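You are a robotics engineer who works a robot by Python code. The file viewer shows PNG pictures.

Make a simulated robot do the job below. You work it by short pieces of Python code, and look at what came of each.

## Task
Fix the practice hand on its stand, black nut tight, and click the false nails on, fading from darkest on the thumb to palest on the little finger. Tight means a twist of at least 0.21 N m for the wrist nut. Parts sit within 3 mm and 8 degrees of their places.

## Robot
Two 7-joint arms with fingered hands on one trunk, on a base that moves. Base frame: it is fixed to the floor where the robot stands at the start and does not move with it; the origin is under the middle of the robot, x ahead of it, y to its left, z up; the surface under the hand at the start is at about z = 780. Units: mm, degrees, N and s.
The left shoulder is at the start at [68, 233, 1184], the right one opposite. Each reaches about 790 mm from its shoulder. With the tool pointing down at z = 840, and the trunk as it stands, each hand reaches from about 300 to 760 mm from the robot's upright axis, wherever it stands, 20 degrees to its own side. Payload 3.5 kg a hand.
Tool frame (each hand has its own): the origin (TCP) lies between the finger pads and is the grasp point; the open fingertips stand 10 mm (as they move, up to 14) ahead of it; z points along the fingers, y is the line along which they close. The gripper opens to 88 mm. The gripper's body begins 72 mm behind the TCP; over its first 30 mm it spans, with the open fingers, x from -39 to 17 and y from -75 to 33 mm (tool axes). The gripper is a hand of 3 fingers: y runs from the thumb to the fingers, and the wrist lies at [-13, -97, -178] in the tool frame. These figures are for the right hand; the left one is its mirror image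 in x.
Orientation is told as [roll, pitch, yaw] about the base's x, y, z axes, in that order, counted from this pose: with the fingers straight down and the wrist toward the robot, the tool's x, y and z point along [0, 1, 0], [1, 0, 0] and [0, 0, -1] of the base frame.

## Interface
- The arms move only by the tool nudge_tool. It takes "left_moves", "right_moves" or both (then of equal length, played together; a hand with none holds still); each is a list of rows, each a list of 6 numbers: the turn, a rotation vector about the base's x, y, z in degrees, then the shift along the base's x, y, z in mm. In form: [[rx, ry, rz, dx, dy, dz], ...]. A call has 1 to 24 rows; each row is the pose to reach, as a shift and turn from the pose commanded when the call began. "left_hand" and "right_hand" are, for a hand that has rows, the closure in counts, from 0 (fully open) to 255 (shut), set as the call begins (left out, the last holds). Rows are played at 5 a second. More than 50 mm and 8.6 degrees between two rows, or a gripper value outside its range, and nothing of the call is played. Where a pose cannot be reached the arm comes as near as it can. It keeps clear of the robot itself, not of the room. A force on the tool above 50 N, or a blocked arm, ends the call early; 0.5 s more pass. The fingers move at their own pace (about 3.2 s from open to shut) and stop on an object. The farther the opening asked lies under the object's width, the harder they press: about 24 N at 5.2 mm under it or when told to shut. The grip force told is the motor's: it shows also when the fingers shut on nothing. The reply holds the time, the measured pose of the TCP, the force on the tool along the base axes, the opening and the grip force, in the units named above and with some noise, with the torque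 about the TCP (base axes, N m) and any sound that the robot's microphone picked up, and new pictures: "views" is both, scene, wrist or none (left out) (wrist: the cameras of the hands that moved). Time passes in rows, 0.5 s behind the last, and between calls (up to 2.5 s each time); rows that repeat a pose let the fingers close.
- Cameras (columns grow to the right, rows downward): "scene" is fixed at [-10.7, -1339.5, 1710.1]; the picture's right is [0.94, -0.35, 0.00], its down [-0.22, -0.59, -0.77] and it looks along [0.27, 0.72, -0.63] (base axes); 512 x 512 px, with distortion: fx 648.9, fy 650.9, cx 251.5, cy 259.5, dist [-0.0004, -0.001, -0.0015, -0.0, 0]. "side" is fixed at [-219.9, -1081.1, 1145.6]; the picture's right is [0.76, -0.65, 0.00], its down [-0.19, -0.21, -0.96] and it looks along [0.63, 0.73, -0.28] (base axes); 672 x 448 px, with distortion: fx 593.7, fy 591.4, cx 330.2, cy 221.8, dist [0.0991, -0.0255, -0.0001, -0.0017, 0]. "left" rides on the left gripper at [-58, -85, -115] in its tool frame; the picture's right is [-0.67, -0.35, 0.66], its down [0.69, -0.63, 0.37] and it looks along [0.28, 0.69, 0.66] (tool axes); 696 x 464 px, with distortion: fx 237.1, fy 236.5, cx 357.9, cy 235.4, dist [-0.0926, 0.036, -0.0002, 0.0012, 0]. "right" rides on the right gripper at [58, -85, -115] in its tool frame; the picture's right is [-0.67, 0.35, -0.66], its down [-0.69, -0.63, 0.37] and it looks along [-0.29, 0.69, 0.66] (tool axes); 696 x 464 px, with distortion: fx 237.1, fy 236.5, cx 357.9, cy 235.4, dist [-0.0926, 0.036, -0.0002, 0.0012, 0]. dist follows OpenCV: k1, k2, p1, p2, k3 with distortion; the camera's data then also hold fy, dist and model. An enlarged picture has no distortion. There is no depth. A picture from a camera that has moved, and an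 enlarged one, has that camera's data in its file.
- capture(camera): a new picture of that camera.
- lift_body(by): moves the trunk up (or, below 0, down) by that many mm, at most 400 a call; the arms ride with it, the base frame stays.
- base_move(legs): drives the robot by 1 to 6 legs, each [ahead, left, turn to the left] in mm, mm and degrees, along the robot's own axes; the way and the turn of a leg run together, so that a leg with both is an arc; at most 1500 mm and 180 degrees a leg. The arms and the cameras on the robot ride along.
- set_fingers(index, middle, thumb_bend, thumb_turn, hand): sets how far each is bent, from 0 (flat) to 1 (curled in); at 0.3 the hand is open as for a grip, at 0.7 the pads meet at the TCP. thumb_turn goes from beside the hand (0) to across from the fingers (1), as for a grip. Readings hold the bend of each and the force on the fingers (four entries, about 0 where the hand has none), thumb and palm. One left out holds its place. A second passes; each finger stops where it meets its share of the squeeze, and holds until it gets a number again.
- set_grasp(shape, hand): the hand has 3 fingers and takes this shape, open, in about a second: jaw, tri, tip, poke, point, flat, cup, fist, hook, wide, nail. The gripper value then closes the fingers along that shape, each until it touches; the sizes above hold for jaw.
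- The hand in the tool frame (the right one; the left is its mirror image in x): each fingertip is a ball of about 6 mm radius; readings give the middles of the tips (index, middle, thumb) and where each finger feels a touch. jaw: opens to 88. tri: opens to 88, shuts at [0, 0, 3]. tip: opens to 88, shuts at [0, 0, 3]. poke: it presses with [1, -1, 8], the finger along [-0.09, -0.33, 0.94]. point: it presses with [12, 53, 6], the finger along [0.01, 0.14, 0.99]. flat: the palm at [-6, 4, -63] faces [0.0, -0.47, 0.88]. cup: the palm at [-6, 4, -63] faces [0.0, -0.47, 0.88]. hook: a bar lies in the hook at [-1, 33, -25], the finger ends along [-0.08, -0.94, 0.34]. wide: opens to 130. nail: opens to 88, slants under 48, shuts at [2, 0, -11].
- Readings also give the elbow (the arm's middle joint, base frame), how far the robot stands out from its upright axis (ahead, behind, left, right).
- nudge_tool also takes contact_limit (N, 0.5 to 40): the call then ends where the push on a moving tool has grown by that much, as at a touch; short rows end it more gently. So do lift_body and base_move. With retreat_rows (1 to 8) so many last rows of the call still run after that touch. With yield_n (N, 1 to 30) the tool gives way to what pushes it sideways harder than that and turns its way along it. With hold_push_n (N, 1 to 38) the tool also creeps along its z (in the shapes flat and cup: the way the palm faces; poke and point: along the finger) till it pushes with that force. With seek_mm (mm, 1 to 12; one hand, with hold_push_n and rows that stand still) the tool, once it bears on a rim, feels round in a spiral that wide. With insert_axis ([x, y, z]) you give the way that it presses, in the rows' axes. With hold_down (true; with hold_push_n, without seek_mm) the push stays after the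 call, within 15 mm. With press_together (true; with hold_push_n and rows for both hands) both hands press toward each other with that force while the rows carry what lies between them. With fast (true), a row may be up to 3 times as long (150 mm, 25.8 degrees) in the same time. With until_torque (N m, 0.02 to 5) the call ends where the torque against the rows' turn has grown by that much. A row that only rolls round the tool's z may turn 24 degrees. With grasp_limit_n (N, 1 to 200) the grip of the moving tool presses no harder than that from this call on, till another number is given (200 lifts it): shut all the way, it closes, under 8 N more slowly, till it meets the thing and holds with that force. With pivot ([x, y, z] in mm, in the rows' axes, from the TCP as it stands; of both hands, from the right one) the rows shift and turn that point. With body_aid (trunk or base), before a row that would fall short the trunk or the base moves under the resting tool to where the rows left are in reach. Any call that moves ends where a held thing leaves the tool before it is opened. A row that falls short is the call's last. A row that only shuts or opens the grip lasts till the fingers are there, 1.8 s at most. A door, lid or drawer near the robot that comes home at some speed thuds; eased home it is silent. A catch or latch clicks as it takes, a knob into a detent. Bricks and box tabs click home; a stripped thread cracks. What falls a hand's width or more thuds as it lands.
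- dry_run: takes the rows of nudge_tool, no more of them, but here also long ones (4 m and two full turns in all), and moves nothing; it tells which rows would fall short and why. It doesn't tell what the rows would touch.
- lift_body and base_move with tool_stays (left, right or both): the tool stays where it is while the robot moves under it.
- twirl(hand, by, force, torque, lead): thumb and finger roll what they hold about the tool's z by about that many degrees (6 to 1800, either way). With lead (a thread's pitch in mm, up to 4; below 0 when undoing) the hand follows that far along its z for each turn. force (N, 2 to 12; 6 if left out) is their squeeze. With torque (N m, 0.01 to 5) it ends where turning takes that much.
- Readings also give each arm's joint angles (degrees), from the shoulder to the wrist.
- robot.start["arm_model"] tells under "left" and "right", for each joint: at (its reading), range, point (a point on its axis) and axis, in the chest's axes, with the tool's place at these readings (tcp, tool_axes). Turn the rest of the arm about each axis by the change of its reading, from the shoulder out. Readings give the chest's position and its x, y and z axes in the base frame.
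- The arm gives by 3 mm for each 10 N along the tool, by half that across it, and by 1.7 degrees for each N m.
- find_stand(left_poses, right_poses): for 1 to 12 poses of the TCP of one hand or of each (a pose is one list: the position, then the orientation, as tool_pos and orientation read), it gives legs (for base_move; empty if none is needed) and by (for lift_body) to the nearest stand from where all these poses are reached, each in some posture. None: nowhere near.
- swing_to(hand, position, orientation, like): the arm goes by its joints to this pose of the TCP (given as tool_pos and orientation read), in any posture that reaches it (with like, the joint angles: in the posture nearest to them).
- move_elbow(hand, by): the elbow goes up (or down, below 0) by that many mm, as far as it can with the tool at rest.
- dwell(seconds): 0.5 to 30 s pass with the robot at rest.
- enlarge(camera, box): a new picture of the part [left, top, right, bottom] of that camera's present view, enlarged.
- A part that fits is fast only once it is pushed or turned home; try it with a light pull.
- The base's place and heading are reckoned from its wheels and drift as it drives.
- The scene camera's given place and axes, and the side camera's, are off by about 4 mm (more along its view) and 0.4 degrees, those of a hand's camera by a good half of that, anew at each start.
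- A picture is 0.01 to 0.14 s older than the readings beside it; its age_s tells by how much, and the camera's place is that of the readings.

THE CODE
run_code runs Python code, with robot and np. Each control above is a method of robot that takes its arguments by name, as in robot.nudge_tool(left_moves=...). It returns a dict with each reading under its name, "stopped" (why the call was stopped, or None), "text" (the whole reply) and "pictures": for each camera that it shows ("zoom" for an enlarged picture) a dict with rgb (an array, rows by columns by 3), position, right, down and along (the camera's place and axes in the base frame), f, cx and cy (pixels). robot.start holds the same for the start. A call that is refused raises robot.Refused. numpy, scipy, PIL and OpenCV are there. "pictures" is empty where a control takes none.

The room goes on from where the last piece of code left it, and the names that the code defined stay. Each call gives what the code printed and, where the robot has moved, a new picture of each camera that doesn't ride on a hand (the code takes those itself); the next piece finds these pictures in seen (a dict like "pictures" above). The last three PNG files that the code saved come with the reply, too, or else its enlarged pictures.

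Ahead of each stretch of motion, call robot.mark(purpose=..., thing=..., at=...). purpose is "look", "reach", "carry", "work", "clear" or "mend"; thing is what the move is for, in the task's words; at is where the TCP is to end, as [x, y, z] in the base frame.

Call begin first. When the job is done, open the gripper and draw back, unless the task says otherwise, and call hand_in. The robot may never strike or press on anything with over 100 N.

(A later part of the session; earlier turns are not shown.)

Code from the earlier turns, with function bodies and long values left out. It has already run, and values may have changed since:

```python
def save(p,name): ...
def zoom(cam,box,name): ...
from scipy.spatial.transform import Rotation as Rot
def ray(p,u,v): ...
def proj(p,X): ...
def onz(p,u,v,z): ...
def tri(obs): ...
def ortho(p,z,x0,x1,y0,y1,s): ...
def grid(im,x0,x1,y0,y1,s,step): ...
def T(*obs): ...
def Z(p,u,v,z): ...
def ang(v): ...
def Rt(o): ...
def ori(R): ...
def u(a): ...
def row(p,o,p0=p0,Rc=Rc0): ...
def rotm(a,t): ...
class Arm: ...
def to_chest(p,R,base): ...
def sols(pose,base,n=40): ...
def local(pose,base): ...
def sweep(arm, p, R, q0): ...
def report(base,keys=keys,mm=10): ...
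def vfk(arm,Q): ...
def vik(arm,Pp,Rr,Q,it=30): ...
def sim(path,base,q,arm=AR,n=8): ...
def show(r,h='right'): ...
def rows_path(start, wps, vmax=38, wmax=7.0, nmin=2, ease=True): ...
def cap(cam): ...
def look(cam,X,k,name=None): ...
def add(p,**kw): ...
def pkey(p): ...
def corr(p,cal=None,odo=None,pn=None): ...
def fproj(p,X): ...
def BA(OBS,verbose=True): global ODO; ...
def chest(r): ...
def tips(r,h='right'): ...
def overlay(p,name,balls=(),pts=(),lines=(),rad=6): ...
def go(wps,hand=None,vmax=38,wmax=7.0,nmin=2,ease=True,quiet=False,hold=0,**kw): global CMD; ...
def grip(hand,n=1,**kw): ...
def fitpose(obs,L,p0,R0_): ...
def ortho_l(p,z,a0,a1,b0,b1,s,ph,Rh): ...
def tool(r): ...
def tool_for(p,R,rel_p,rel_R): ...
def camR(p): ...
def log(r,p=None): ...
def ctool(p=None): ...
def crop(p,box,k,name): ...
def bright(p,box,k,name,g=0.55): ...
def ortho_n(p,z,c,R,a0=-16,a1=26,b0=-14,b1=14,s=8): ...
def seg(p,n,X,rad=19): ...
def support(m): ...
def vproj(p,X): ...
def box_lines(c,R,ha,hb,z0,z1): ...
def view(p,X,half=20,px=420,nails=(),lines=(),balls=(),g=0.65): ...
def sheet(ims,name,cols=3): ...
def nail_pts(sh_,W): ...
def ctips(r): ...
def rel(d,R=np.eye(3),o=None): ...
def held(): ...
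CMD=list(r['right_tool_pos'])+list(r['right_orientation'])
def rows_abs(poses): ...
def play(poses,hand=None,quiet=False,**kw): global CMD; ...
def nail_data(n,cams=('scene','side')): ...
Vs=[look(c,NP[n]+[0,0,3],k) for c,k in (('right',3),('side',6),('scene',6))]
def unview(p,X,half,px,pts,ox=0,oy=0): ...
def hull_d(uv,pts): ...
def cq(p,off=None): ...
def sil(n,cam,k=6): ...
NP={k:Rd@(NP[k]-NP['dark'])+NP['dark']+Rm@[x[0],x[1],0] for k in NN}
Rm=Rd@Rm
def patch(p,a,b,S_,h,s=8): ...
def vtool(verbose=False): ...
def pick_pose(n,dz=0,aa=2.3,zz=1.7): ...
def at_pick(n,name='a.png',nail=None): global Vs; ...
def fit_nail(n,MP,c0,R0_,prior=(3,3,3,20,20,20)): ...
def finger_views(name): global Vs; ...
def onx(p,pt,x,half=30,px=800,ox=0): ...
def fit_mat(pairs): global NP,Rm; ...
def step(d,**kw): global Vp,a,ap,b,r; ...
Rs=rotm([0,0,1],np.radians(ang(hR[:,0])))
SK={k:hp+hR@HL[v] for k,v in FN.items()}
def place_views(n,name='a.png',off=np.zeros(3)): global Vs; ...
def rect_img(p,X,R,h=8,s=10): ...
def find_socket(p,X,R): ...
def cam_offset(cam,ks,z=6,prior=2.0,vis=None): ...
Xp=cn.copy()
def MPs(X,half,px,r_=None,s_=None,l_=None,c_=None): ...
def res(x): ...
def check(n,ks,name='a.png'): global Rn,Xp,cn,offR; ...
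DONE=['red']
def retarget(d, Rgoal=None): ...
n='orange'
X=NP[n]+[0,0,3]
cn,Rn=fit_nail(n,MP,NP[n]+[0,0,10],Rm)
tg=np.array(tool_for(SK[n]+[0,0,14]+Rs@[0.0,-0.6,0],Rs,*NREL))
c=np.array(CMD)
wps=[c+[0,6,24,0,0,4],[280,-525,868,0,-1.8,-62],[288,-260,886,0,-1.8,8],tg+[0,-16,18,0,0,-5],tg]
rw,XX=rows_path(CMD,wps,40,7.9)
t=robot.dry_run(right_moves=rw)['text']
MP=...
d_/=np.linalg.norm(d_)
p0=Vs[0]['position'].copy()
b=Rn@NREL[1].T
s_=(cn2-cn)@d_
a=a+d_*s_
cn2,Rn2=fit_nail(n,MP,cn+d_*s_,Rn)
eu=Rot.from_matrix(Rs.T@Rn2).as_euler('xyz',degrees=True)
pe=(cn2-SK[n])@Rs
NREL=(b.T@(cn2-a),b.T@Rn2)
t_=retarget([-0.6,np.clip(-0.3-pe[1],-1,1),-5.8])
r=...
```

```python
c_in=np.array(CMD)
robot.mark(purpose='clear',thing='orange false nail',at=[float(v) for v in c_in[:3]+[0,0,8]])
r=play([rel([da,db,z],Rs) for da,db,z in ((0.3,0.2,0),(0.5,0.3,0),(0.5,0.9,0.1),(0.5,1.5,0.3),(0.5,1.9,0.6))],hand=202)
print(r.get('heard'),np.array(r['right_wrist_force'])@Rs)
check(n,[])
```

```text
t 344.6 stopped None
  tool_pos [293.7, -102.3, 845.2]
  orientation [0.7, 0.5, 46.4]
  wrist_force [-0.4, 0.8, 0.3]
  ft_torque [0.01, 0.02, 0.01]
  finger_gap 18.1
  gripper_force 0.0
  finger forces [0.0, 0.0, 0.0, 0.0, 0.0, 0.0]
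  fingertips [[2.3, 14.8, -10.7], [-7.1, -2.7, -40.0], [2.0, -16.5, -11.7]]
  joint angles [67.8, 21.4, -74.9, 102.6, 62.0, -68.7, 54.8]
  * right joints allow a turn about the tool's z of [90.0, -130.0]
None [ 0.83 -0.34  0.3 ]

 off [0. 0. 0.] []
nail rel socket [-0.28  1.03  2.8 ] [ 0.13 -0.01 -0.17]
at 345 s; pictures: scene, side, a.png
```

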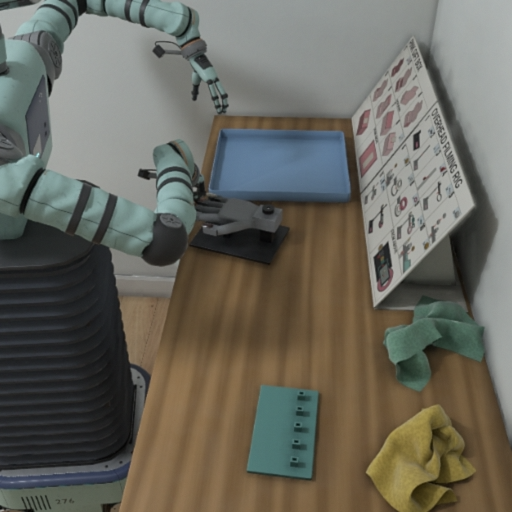

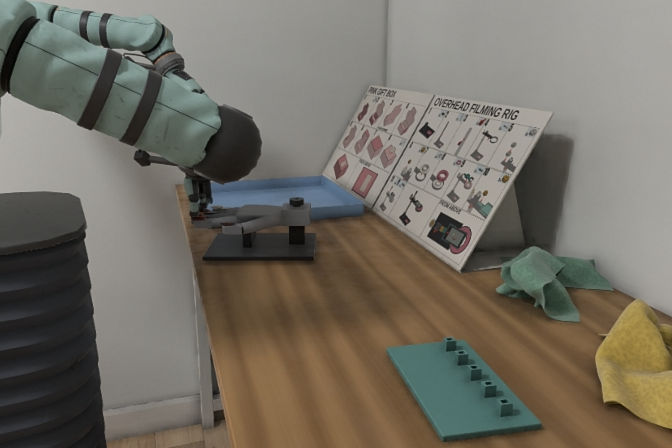

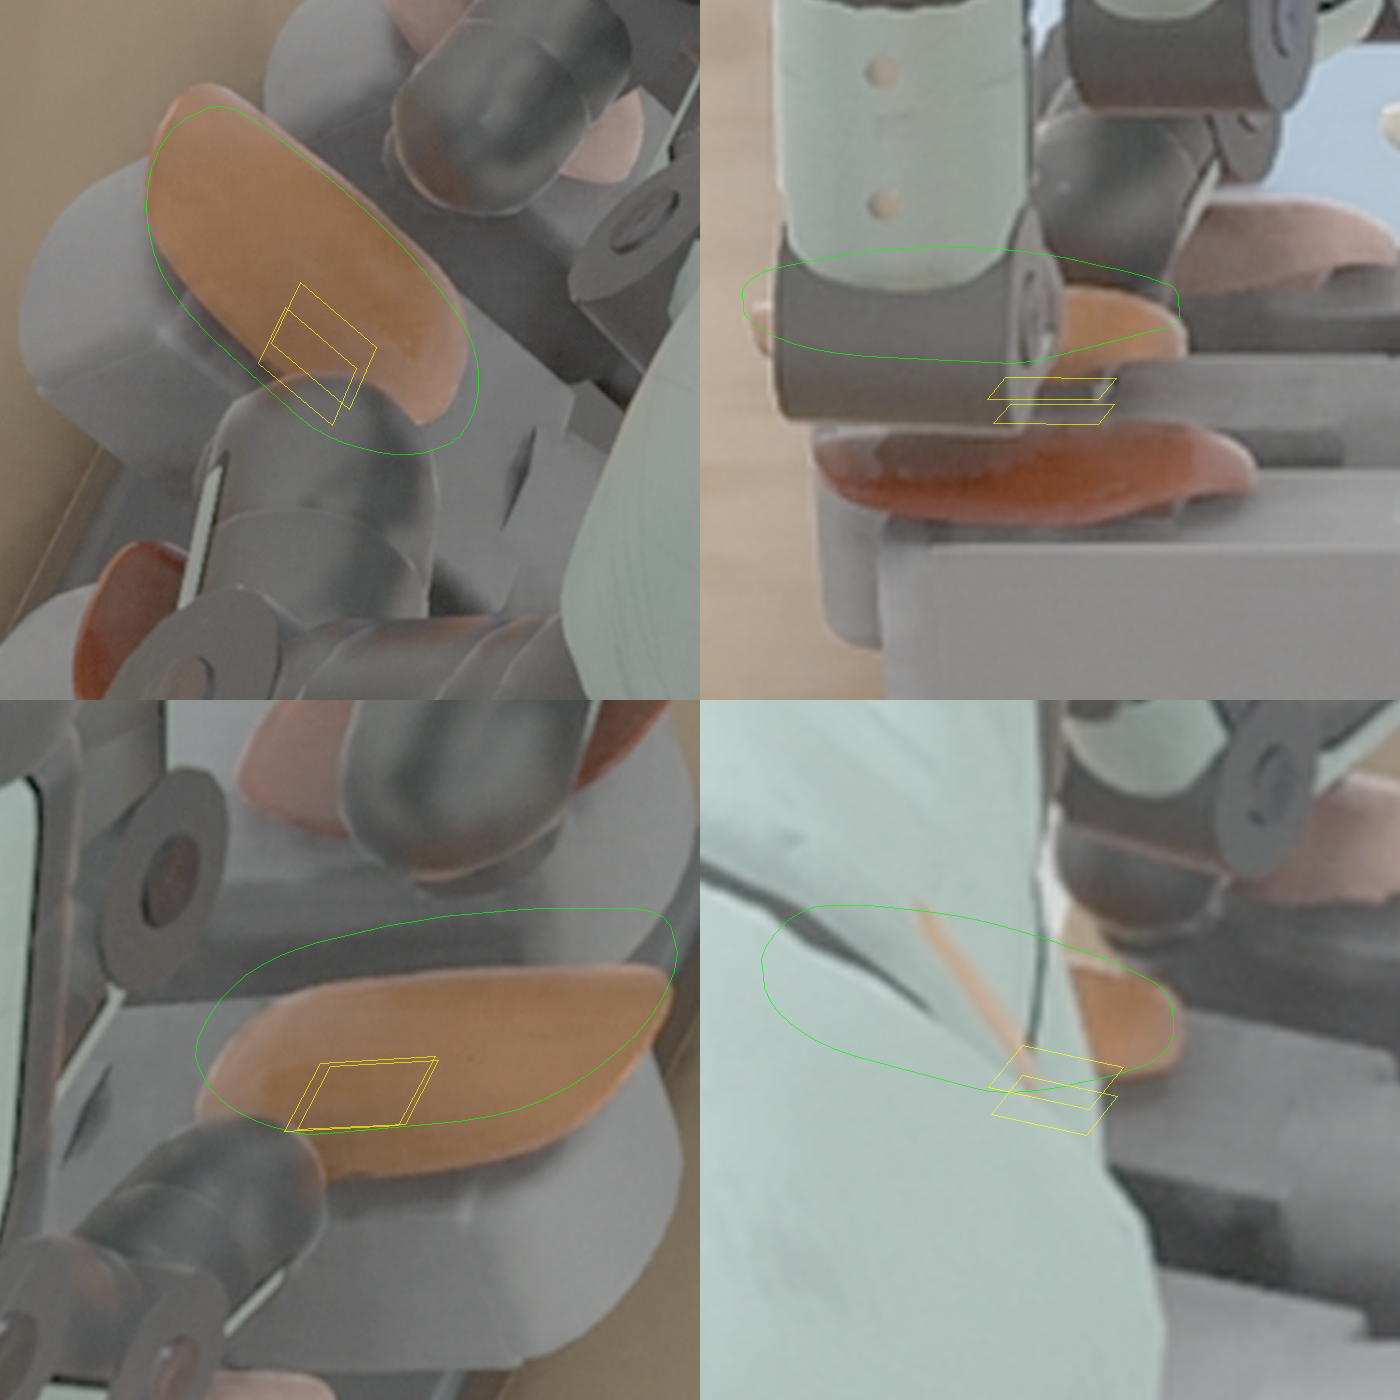

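```python
def at(d): 
    c=c_in.copy(); c[:3]+=Rs@np.array(d,float); return c
robot.mark(purpose='reach',thing='orange false nail',at=[float(v) for v in at([-0.7,0.3,7.5])[:3]])
r=play([at([0.4,1.8,2.5]),at([0.1,1.4,5.5]),at([-0.2,1.0,7.5])],quiet=True)
r=play([at([-0.5,0.5,7.5]),at([-0.7,0.3,7.5]),at([-0.7,0.3,7.5])],hand=255,grasp_limit_n=10)
print(r.get('heard'))
cn=SK[n]+[0,0,1.3]
Vs=[look(c,cn,k) for c,k in (('right',4),('side',6),('left',6),('scene',6))]
sheet([view(p,cn,half=22,px=700,g=0.5,lines=box_lines(SK[n],Rs,3.5,2.5,6.4,6.4)) for p in Vs],'a.png',2)
```

```text
t 347.4 stopped None
  tool_pos [294.7, -101.4, 853.0]
  orientation [0.7, 0.5, 46.4]
  wrist_force [-0.3, 0.3, -0.1]
  ft_torque [0.01, 0.01, 0.01]
  finger_gap 0.0
  gripper_force 3.2
  finger forces [0.1, 0.1, 0.0, 0.1, 0.1, 0.1]
  fingertips [[4.3, 3.3, -11.3], [-7.7, -2.6, -43.0], [2.2, -6.2, -12.4]]
  joint angles [68.8, 21.7, -74.4, 102.9, 63.2, -69.4, 55.0]
  * right joints allow a turn about the tool's z of [90.0, -130.0]
None
at 347 s; pictures: scene, side, a.png
```

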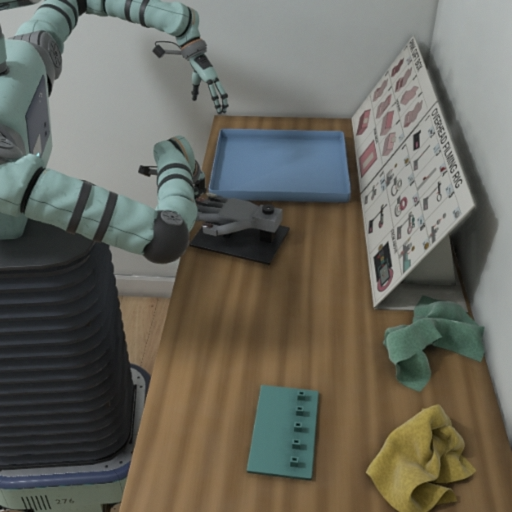

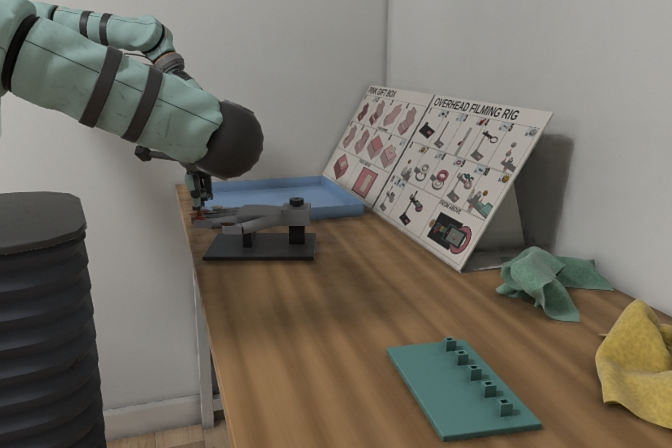

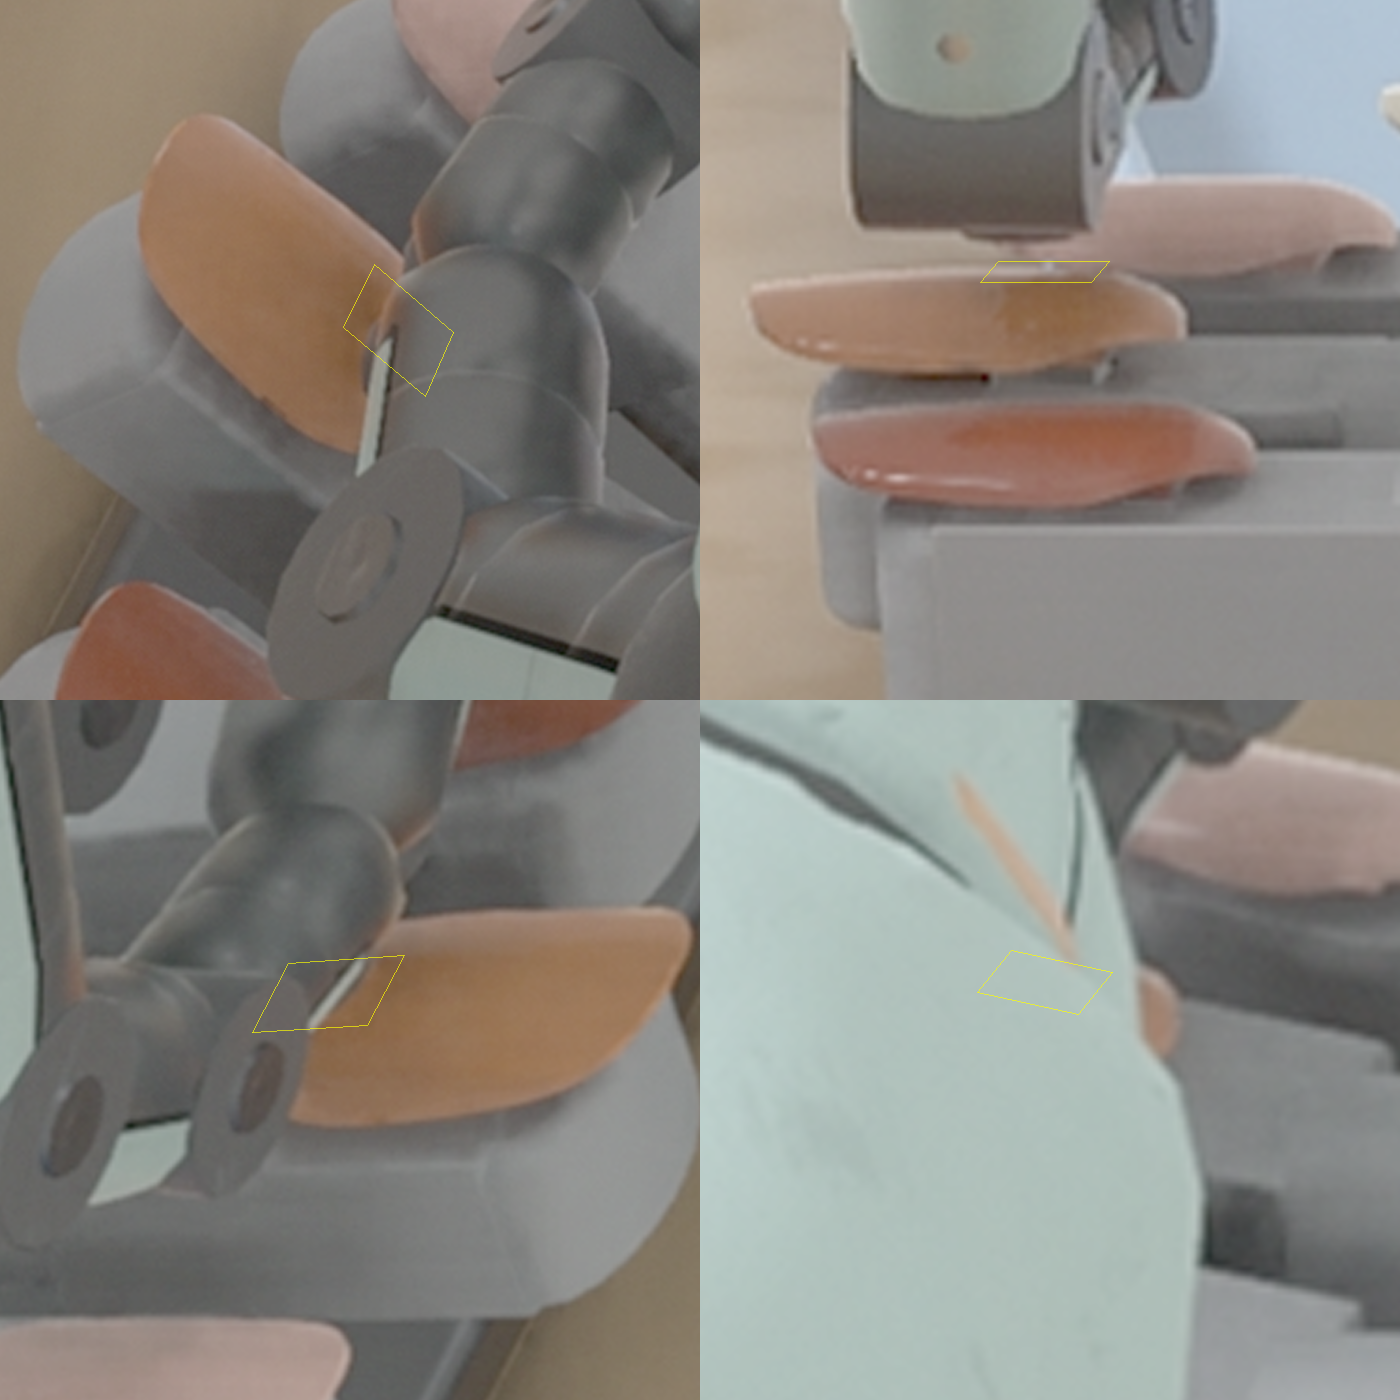

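```python
robot.mark(purpose='work',thing='orange false nail',at=[float(v) for v in np.array(CMD[:3])-[0,0,7]])
z1=CMD[2]
r=play([rel([0.2,0,-z],Rs) for z in (1.5,3.0,4.2,5.2,6.0,6.8,7.6,8.3,9.0)],contact_limit=9)
print(r.get('heard'),np.array(r['right_wrist_force'])@Rs)
Vs=[look(c,cn,k) for c,k in (('right',4),('side',6),('left',6),('scene',6))]
sheet([view(p,cn,half=22,px=700,g=0.5,lines=box_lines(SK[n],Rs,3.5,2.5,6.4,6.4)) for p in Vs],'a.png',2)
```

```text
t 349.7 stopped None
  tool_pos [293.5, -100.1, 845.4]
  orientation [0.8, 0.4, 46.4]
  wrist_force [1.4, 2.5, 8.0]
  ft_torque [0.02, 0.06, -0.01]
  finger_gap 0.0
  gripper_force 9.8
  finger forces [0.0, 0.1, 0.1, 0.1, 0.0, 0.1]
  fingertips [[4.2, 2.0, -11.2], [-7.2, -2.3, -46.1], [2.2, -5.9, -13.2]]
  joint angles [67.9, 21.3, -74.8, 102.1, 62.2, -68.3, 54.3]
  * right joints allow a turn about the tool's z of [90.0, -130.0]
  * heard snap
snap [ 0.6 -2.8  8. ]
at 350 s; pictures: scene, side, a.png
```

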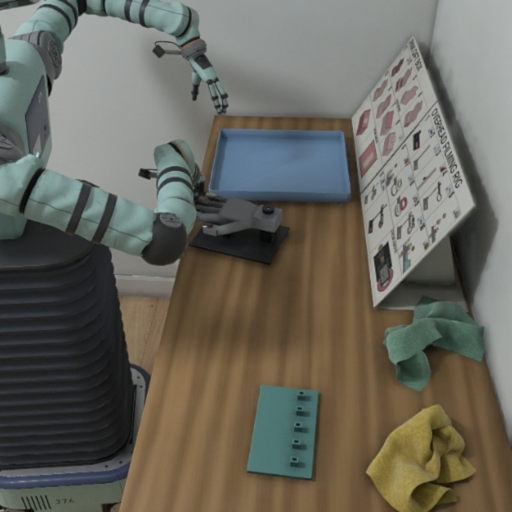

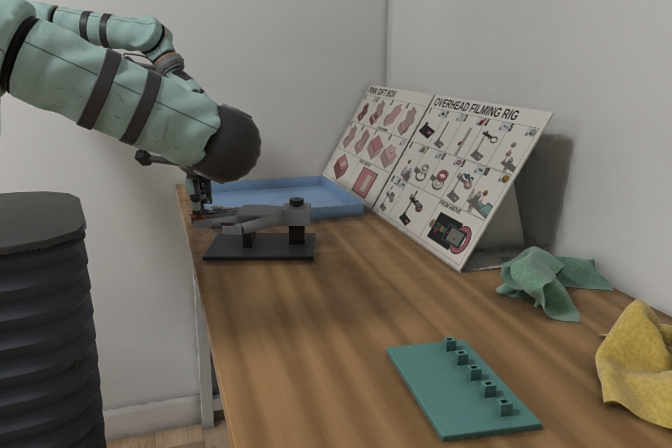

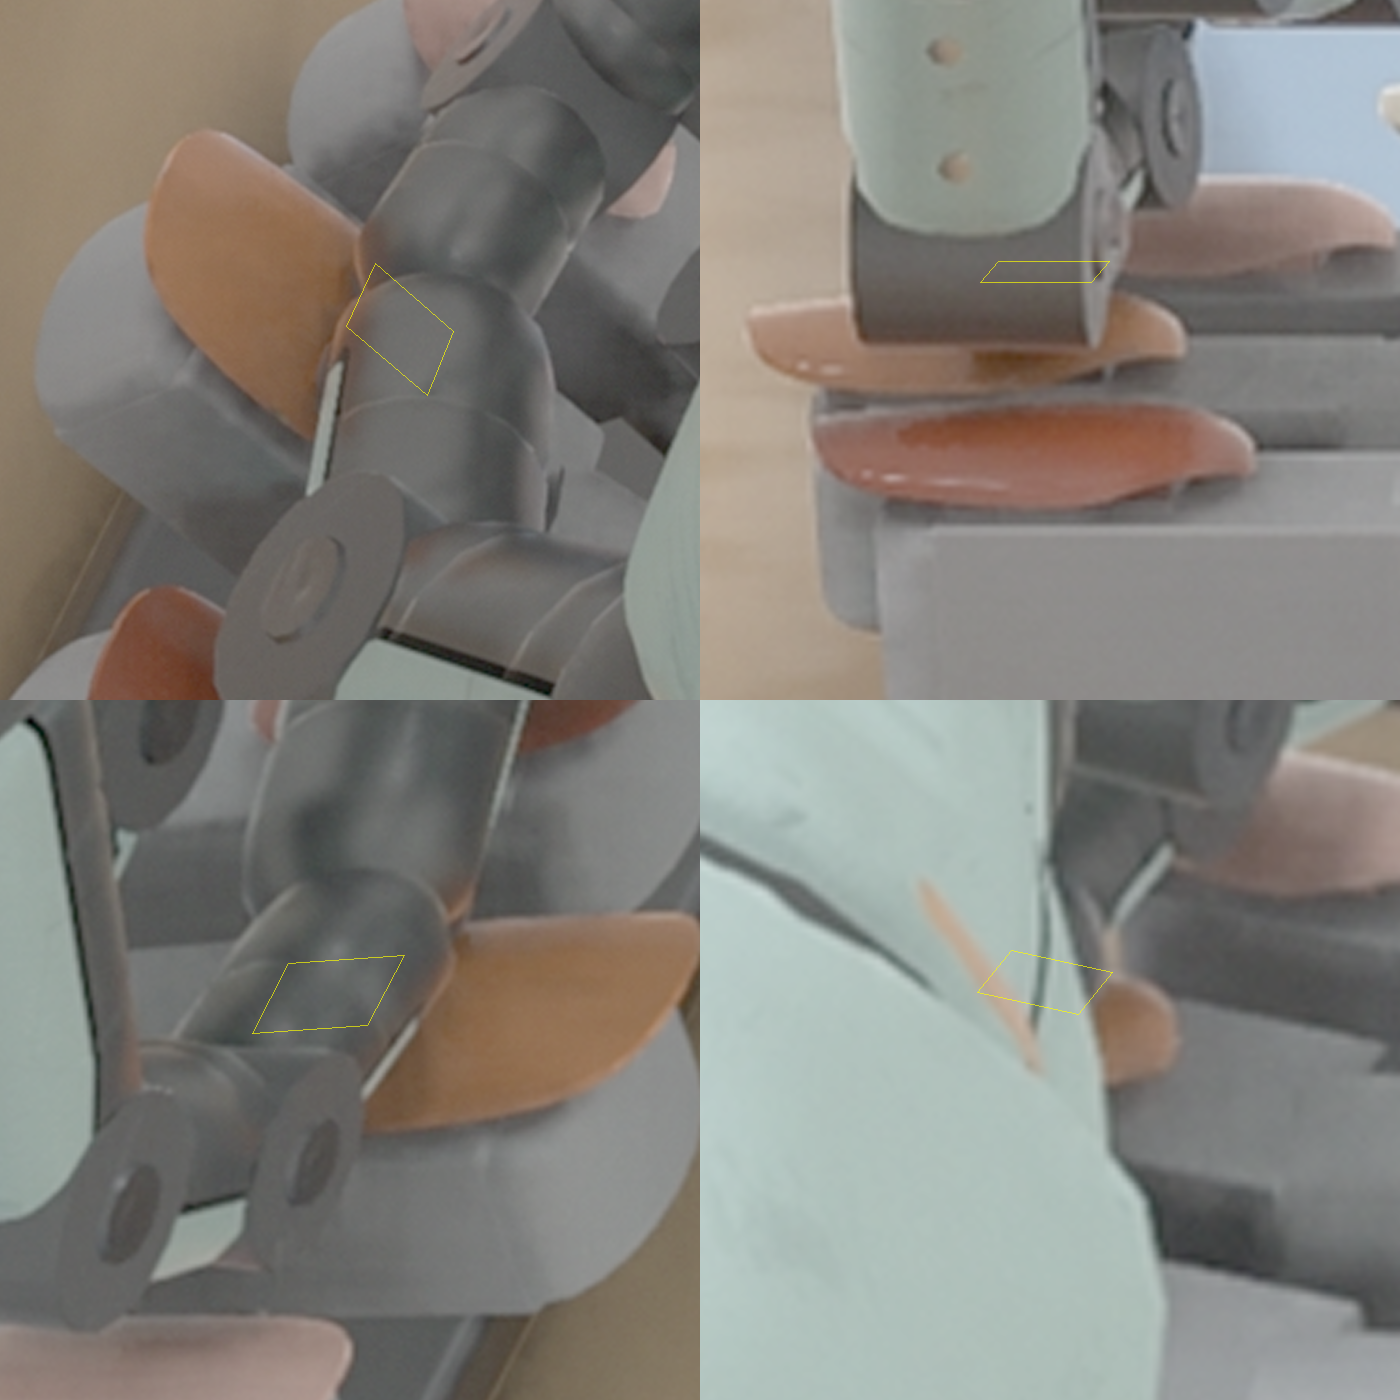

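```python
DONE.append('orange')
fin=[275,-300,965,0,0,15]
robot.mark(purpose='clear',thing='practice hand',at=[float(v) for v in fin[:3]])
r=play([rel([0,0,z]) for z in (2,5,12,24,40)],quiet=True); print(r.get('heard'))
c=np.array(CMD); wps=[c+[-3,-30,35,0,0,-6],fin]
rw,_=rows_path(CMD,wps,32,7); print(len(rw),robot.dry_run(right_moves=rw)['text'][:60])
r=go(wps,hand=0,vmax=32,grasp_limit_n=200); print(r.get('heard'))
ks=('dark','red','orange','pink','white')
sheet([view(look(c,SK[k],6),SK[k]+Rs@[6,0,2],half=19,px=380,g=0.55,lines=box_lines(SK[k],Rs,3.5,2.5,0,0) if c=='side' else ()) for c in ('side','left','scene') for k in ks],'a.png',5)
Xc=np.array([355,-150,840.])
p1=look('scene',Xc,4,'b.png'); p2=look('side',Xc,4,'c.png')
```

```text
None
8 every row is in reach
right fingertips at the last pose, as 
t 353.3 stopped None
  tool_pos [278.0, -301.4, 964.9]
  orientation [0.3, -0.1, 15.0]
  wrist_force [-0.1, -0.1, 0.2]
  ft_torque [-0.02, 0.02, 0.02]
  finger_gap 77.8
  gripper_force 0.0
  finger forces [0.0, 0.0, 0.0, 0.0, 0.1, 0.0]
  fingertips [[-0.9, 46.1, 2.9], [-7.7, -3.2, -39.1], [0.1, -50.0, 1.2]]
  joint angles [70.9, 58.1, -63.1, 131.5, 75.7, -85.5, 85.2]
  * right joints allow a turn about the tool's z of [60.0, -140.0]
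None
at 355 s; pictures: scene, side, a.png, b.png, c.png
```

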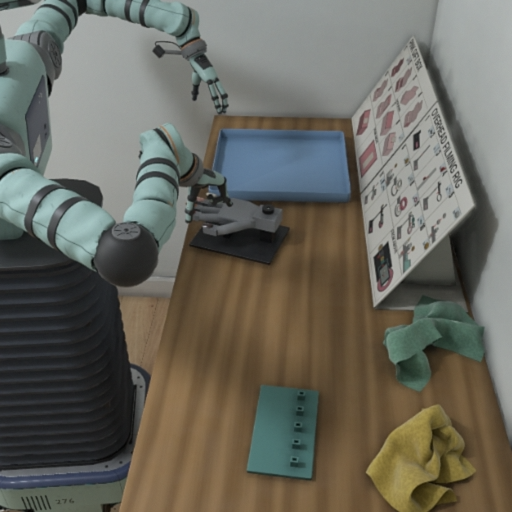

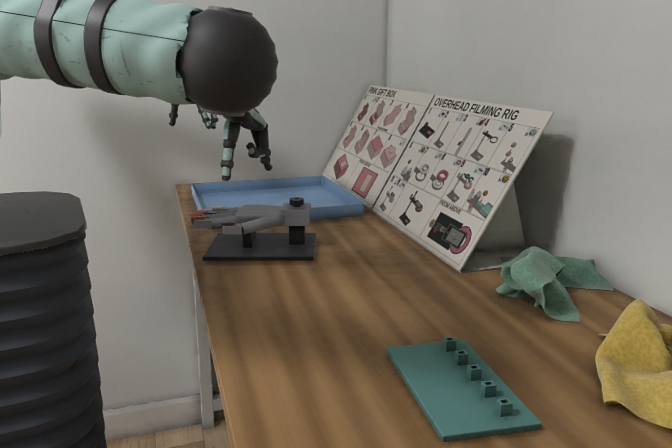

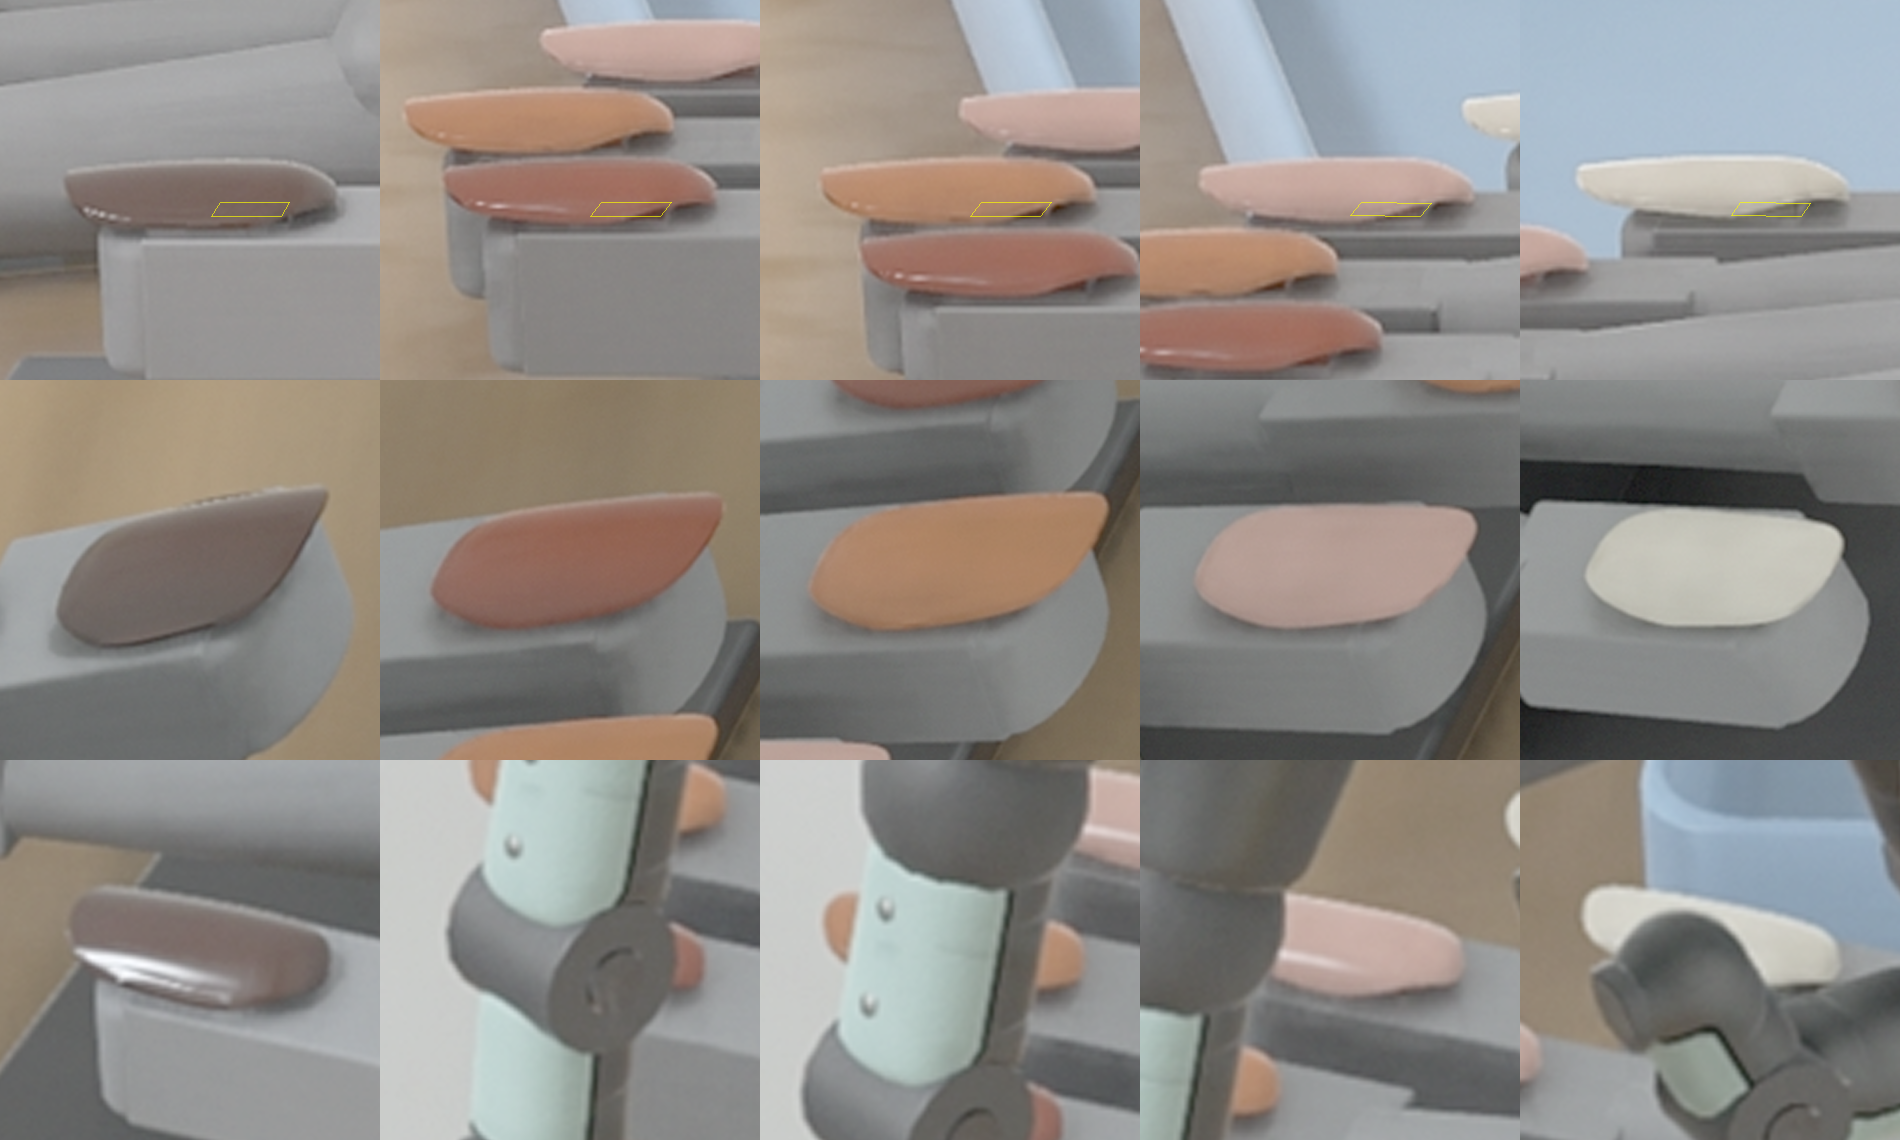

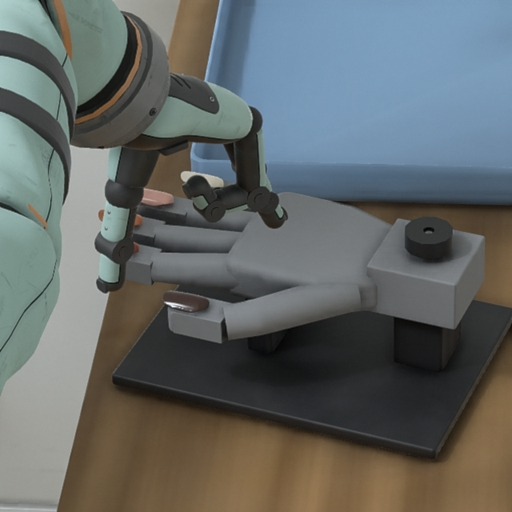

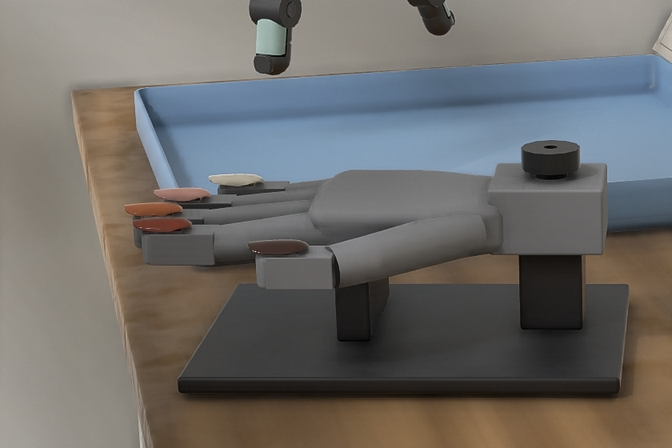

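```python
for c in ('side','left'):
    out=[]
    for k in ks:
        X=SK[k]+Rs@[6,0,3.5]; p=look(c,X,6); im=view(p,X,half=1.2,px=20,g=1.0).reshape(-1,3).astype(float); m=np.median(im,0)
        out.append((k,round(float(m@[0.2126,0.7152,0.0722]))))
    print(c,out)
Xn=np.array([438.2,-209.3,866])
sheet([view(look(c,Xn,6),Xn,half=35,px=520,g=0.5) for c in ('side','left','right')],'a.png')
```

```text
side [('dark', 59), ('red', 68), ('orange', 99), ('pink', 131), ('white', 169)]
left [('dark', 50), ('red', 63), ('orange', 93), ('pink', 116), ('white', 164)]
at 358 s; pictures: a.png
```

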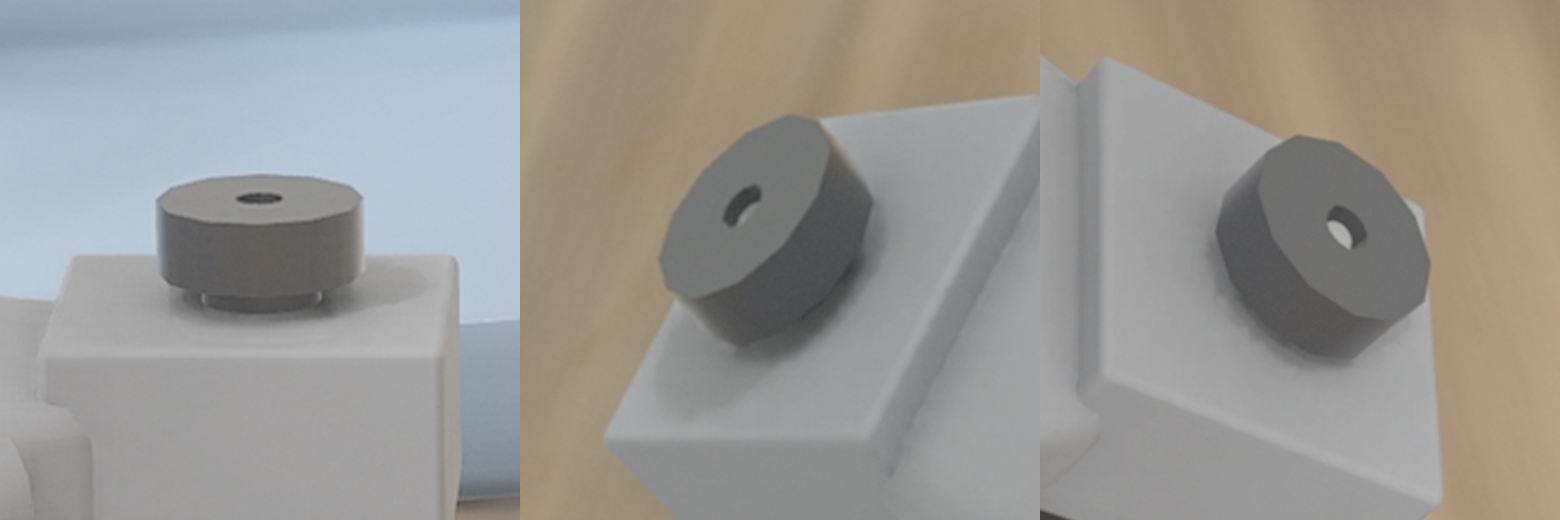

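Request:
hand_in()

```text
Handed in.
```

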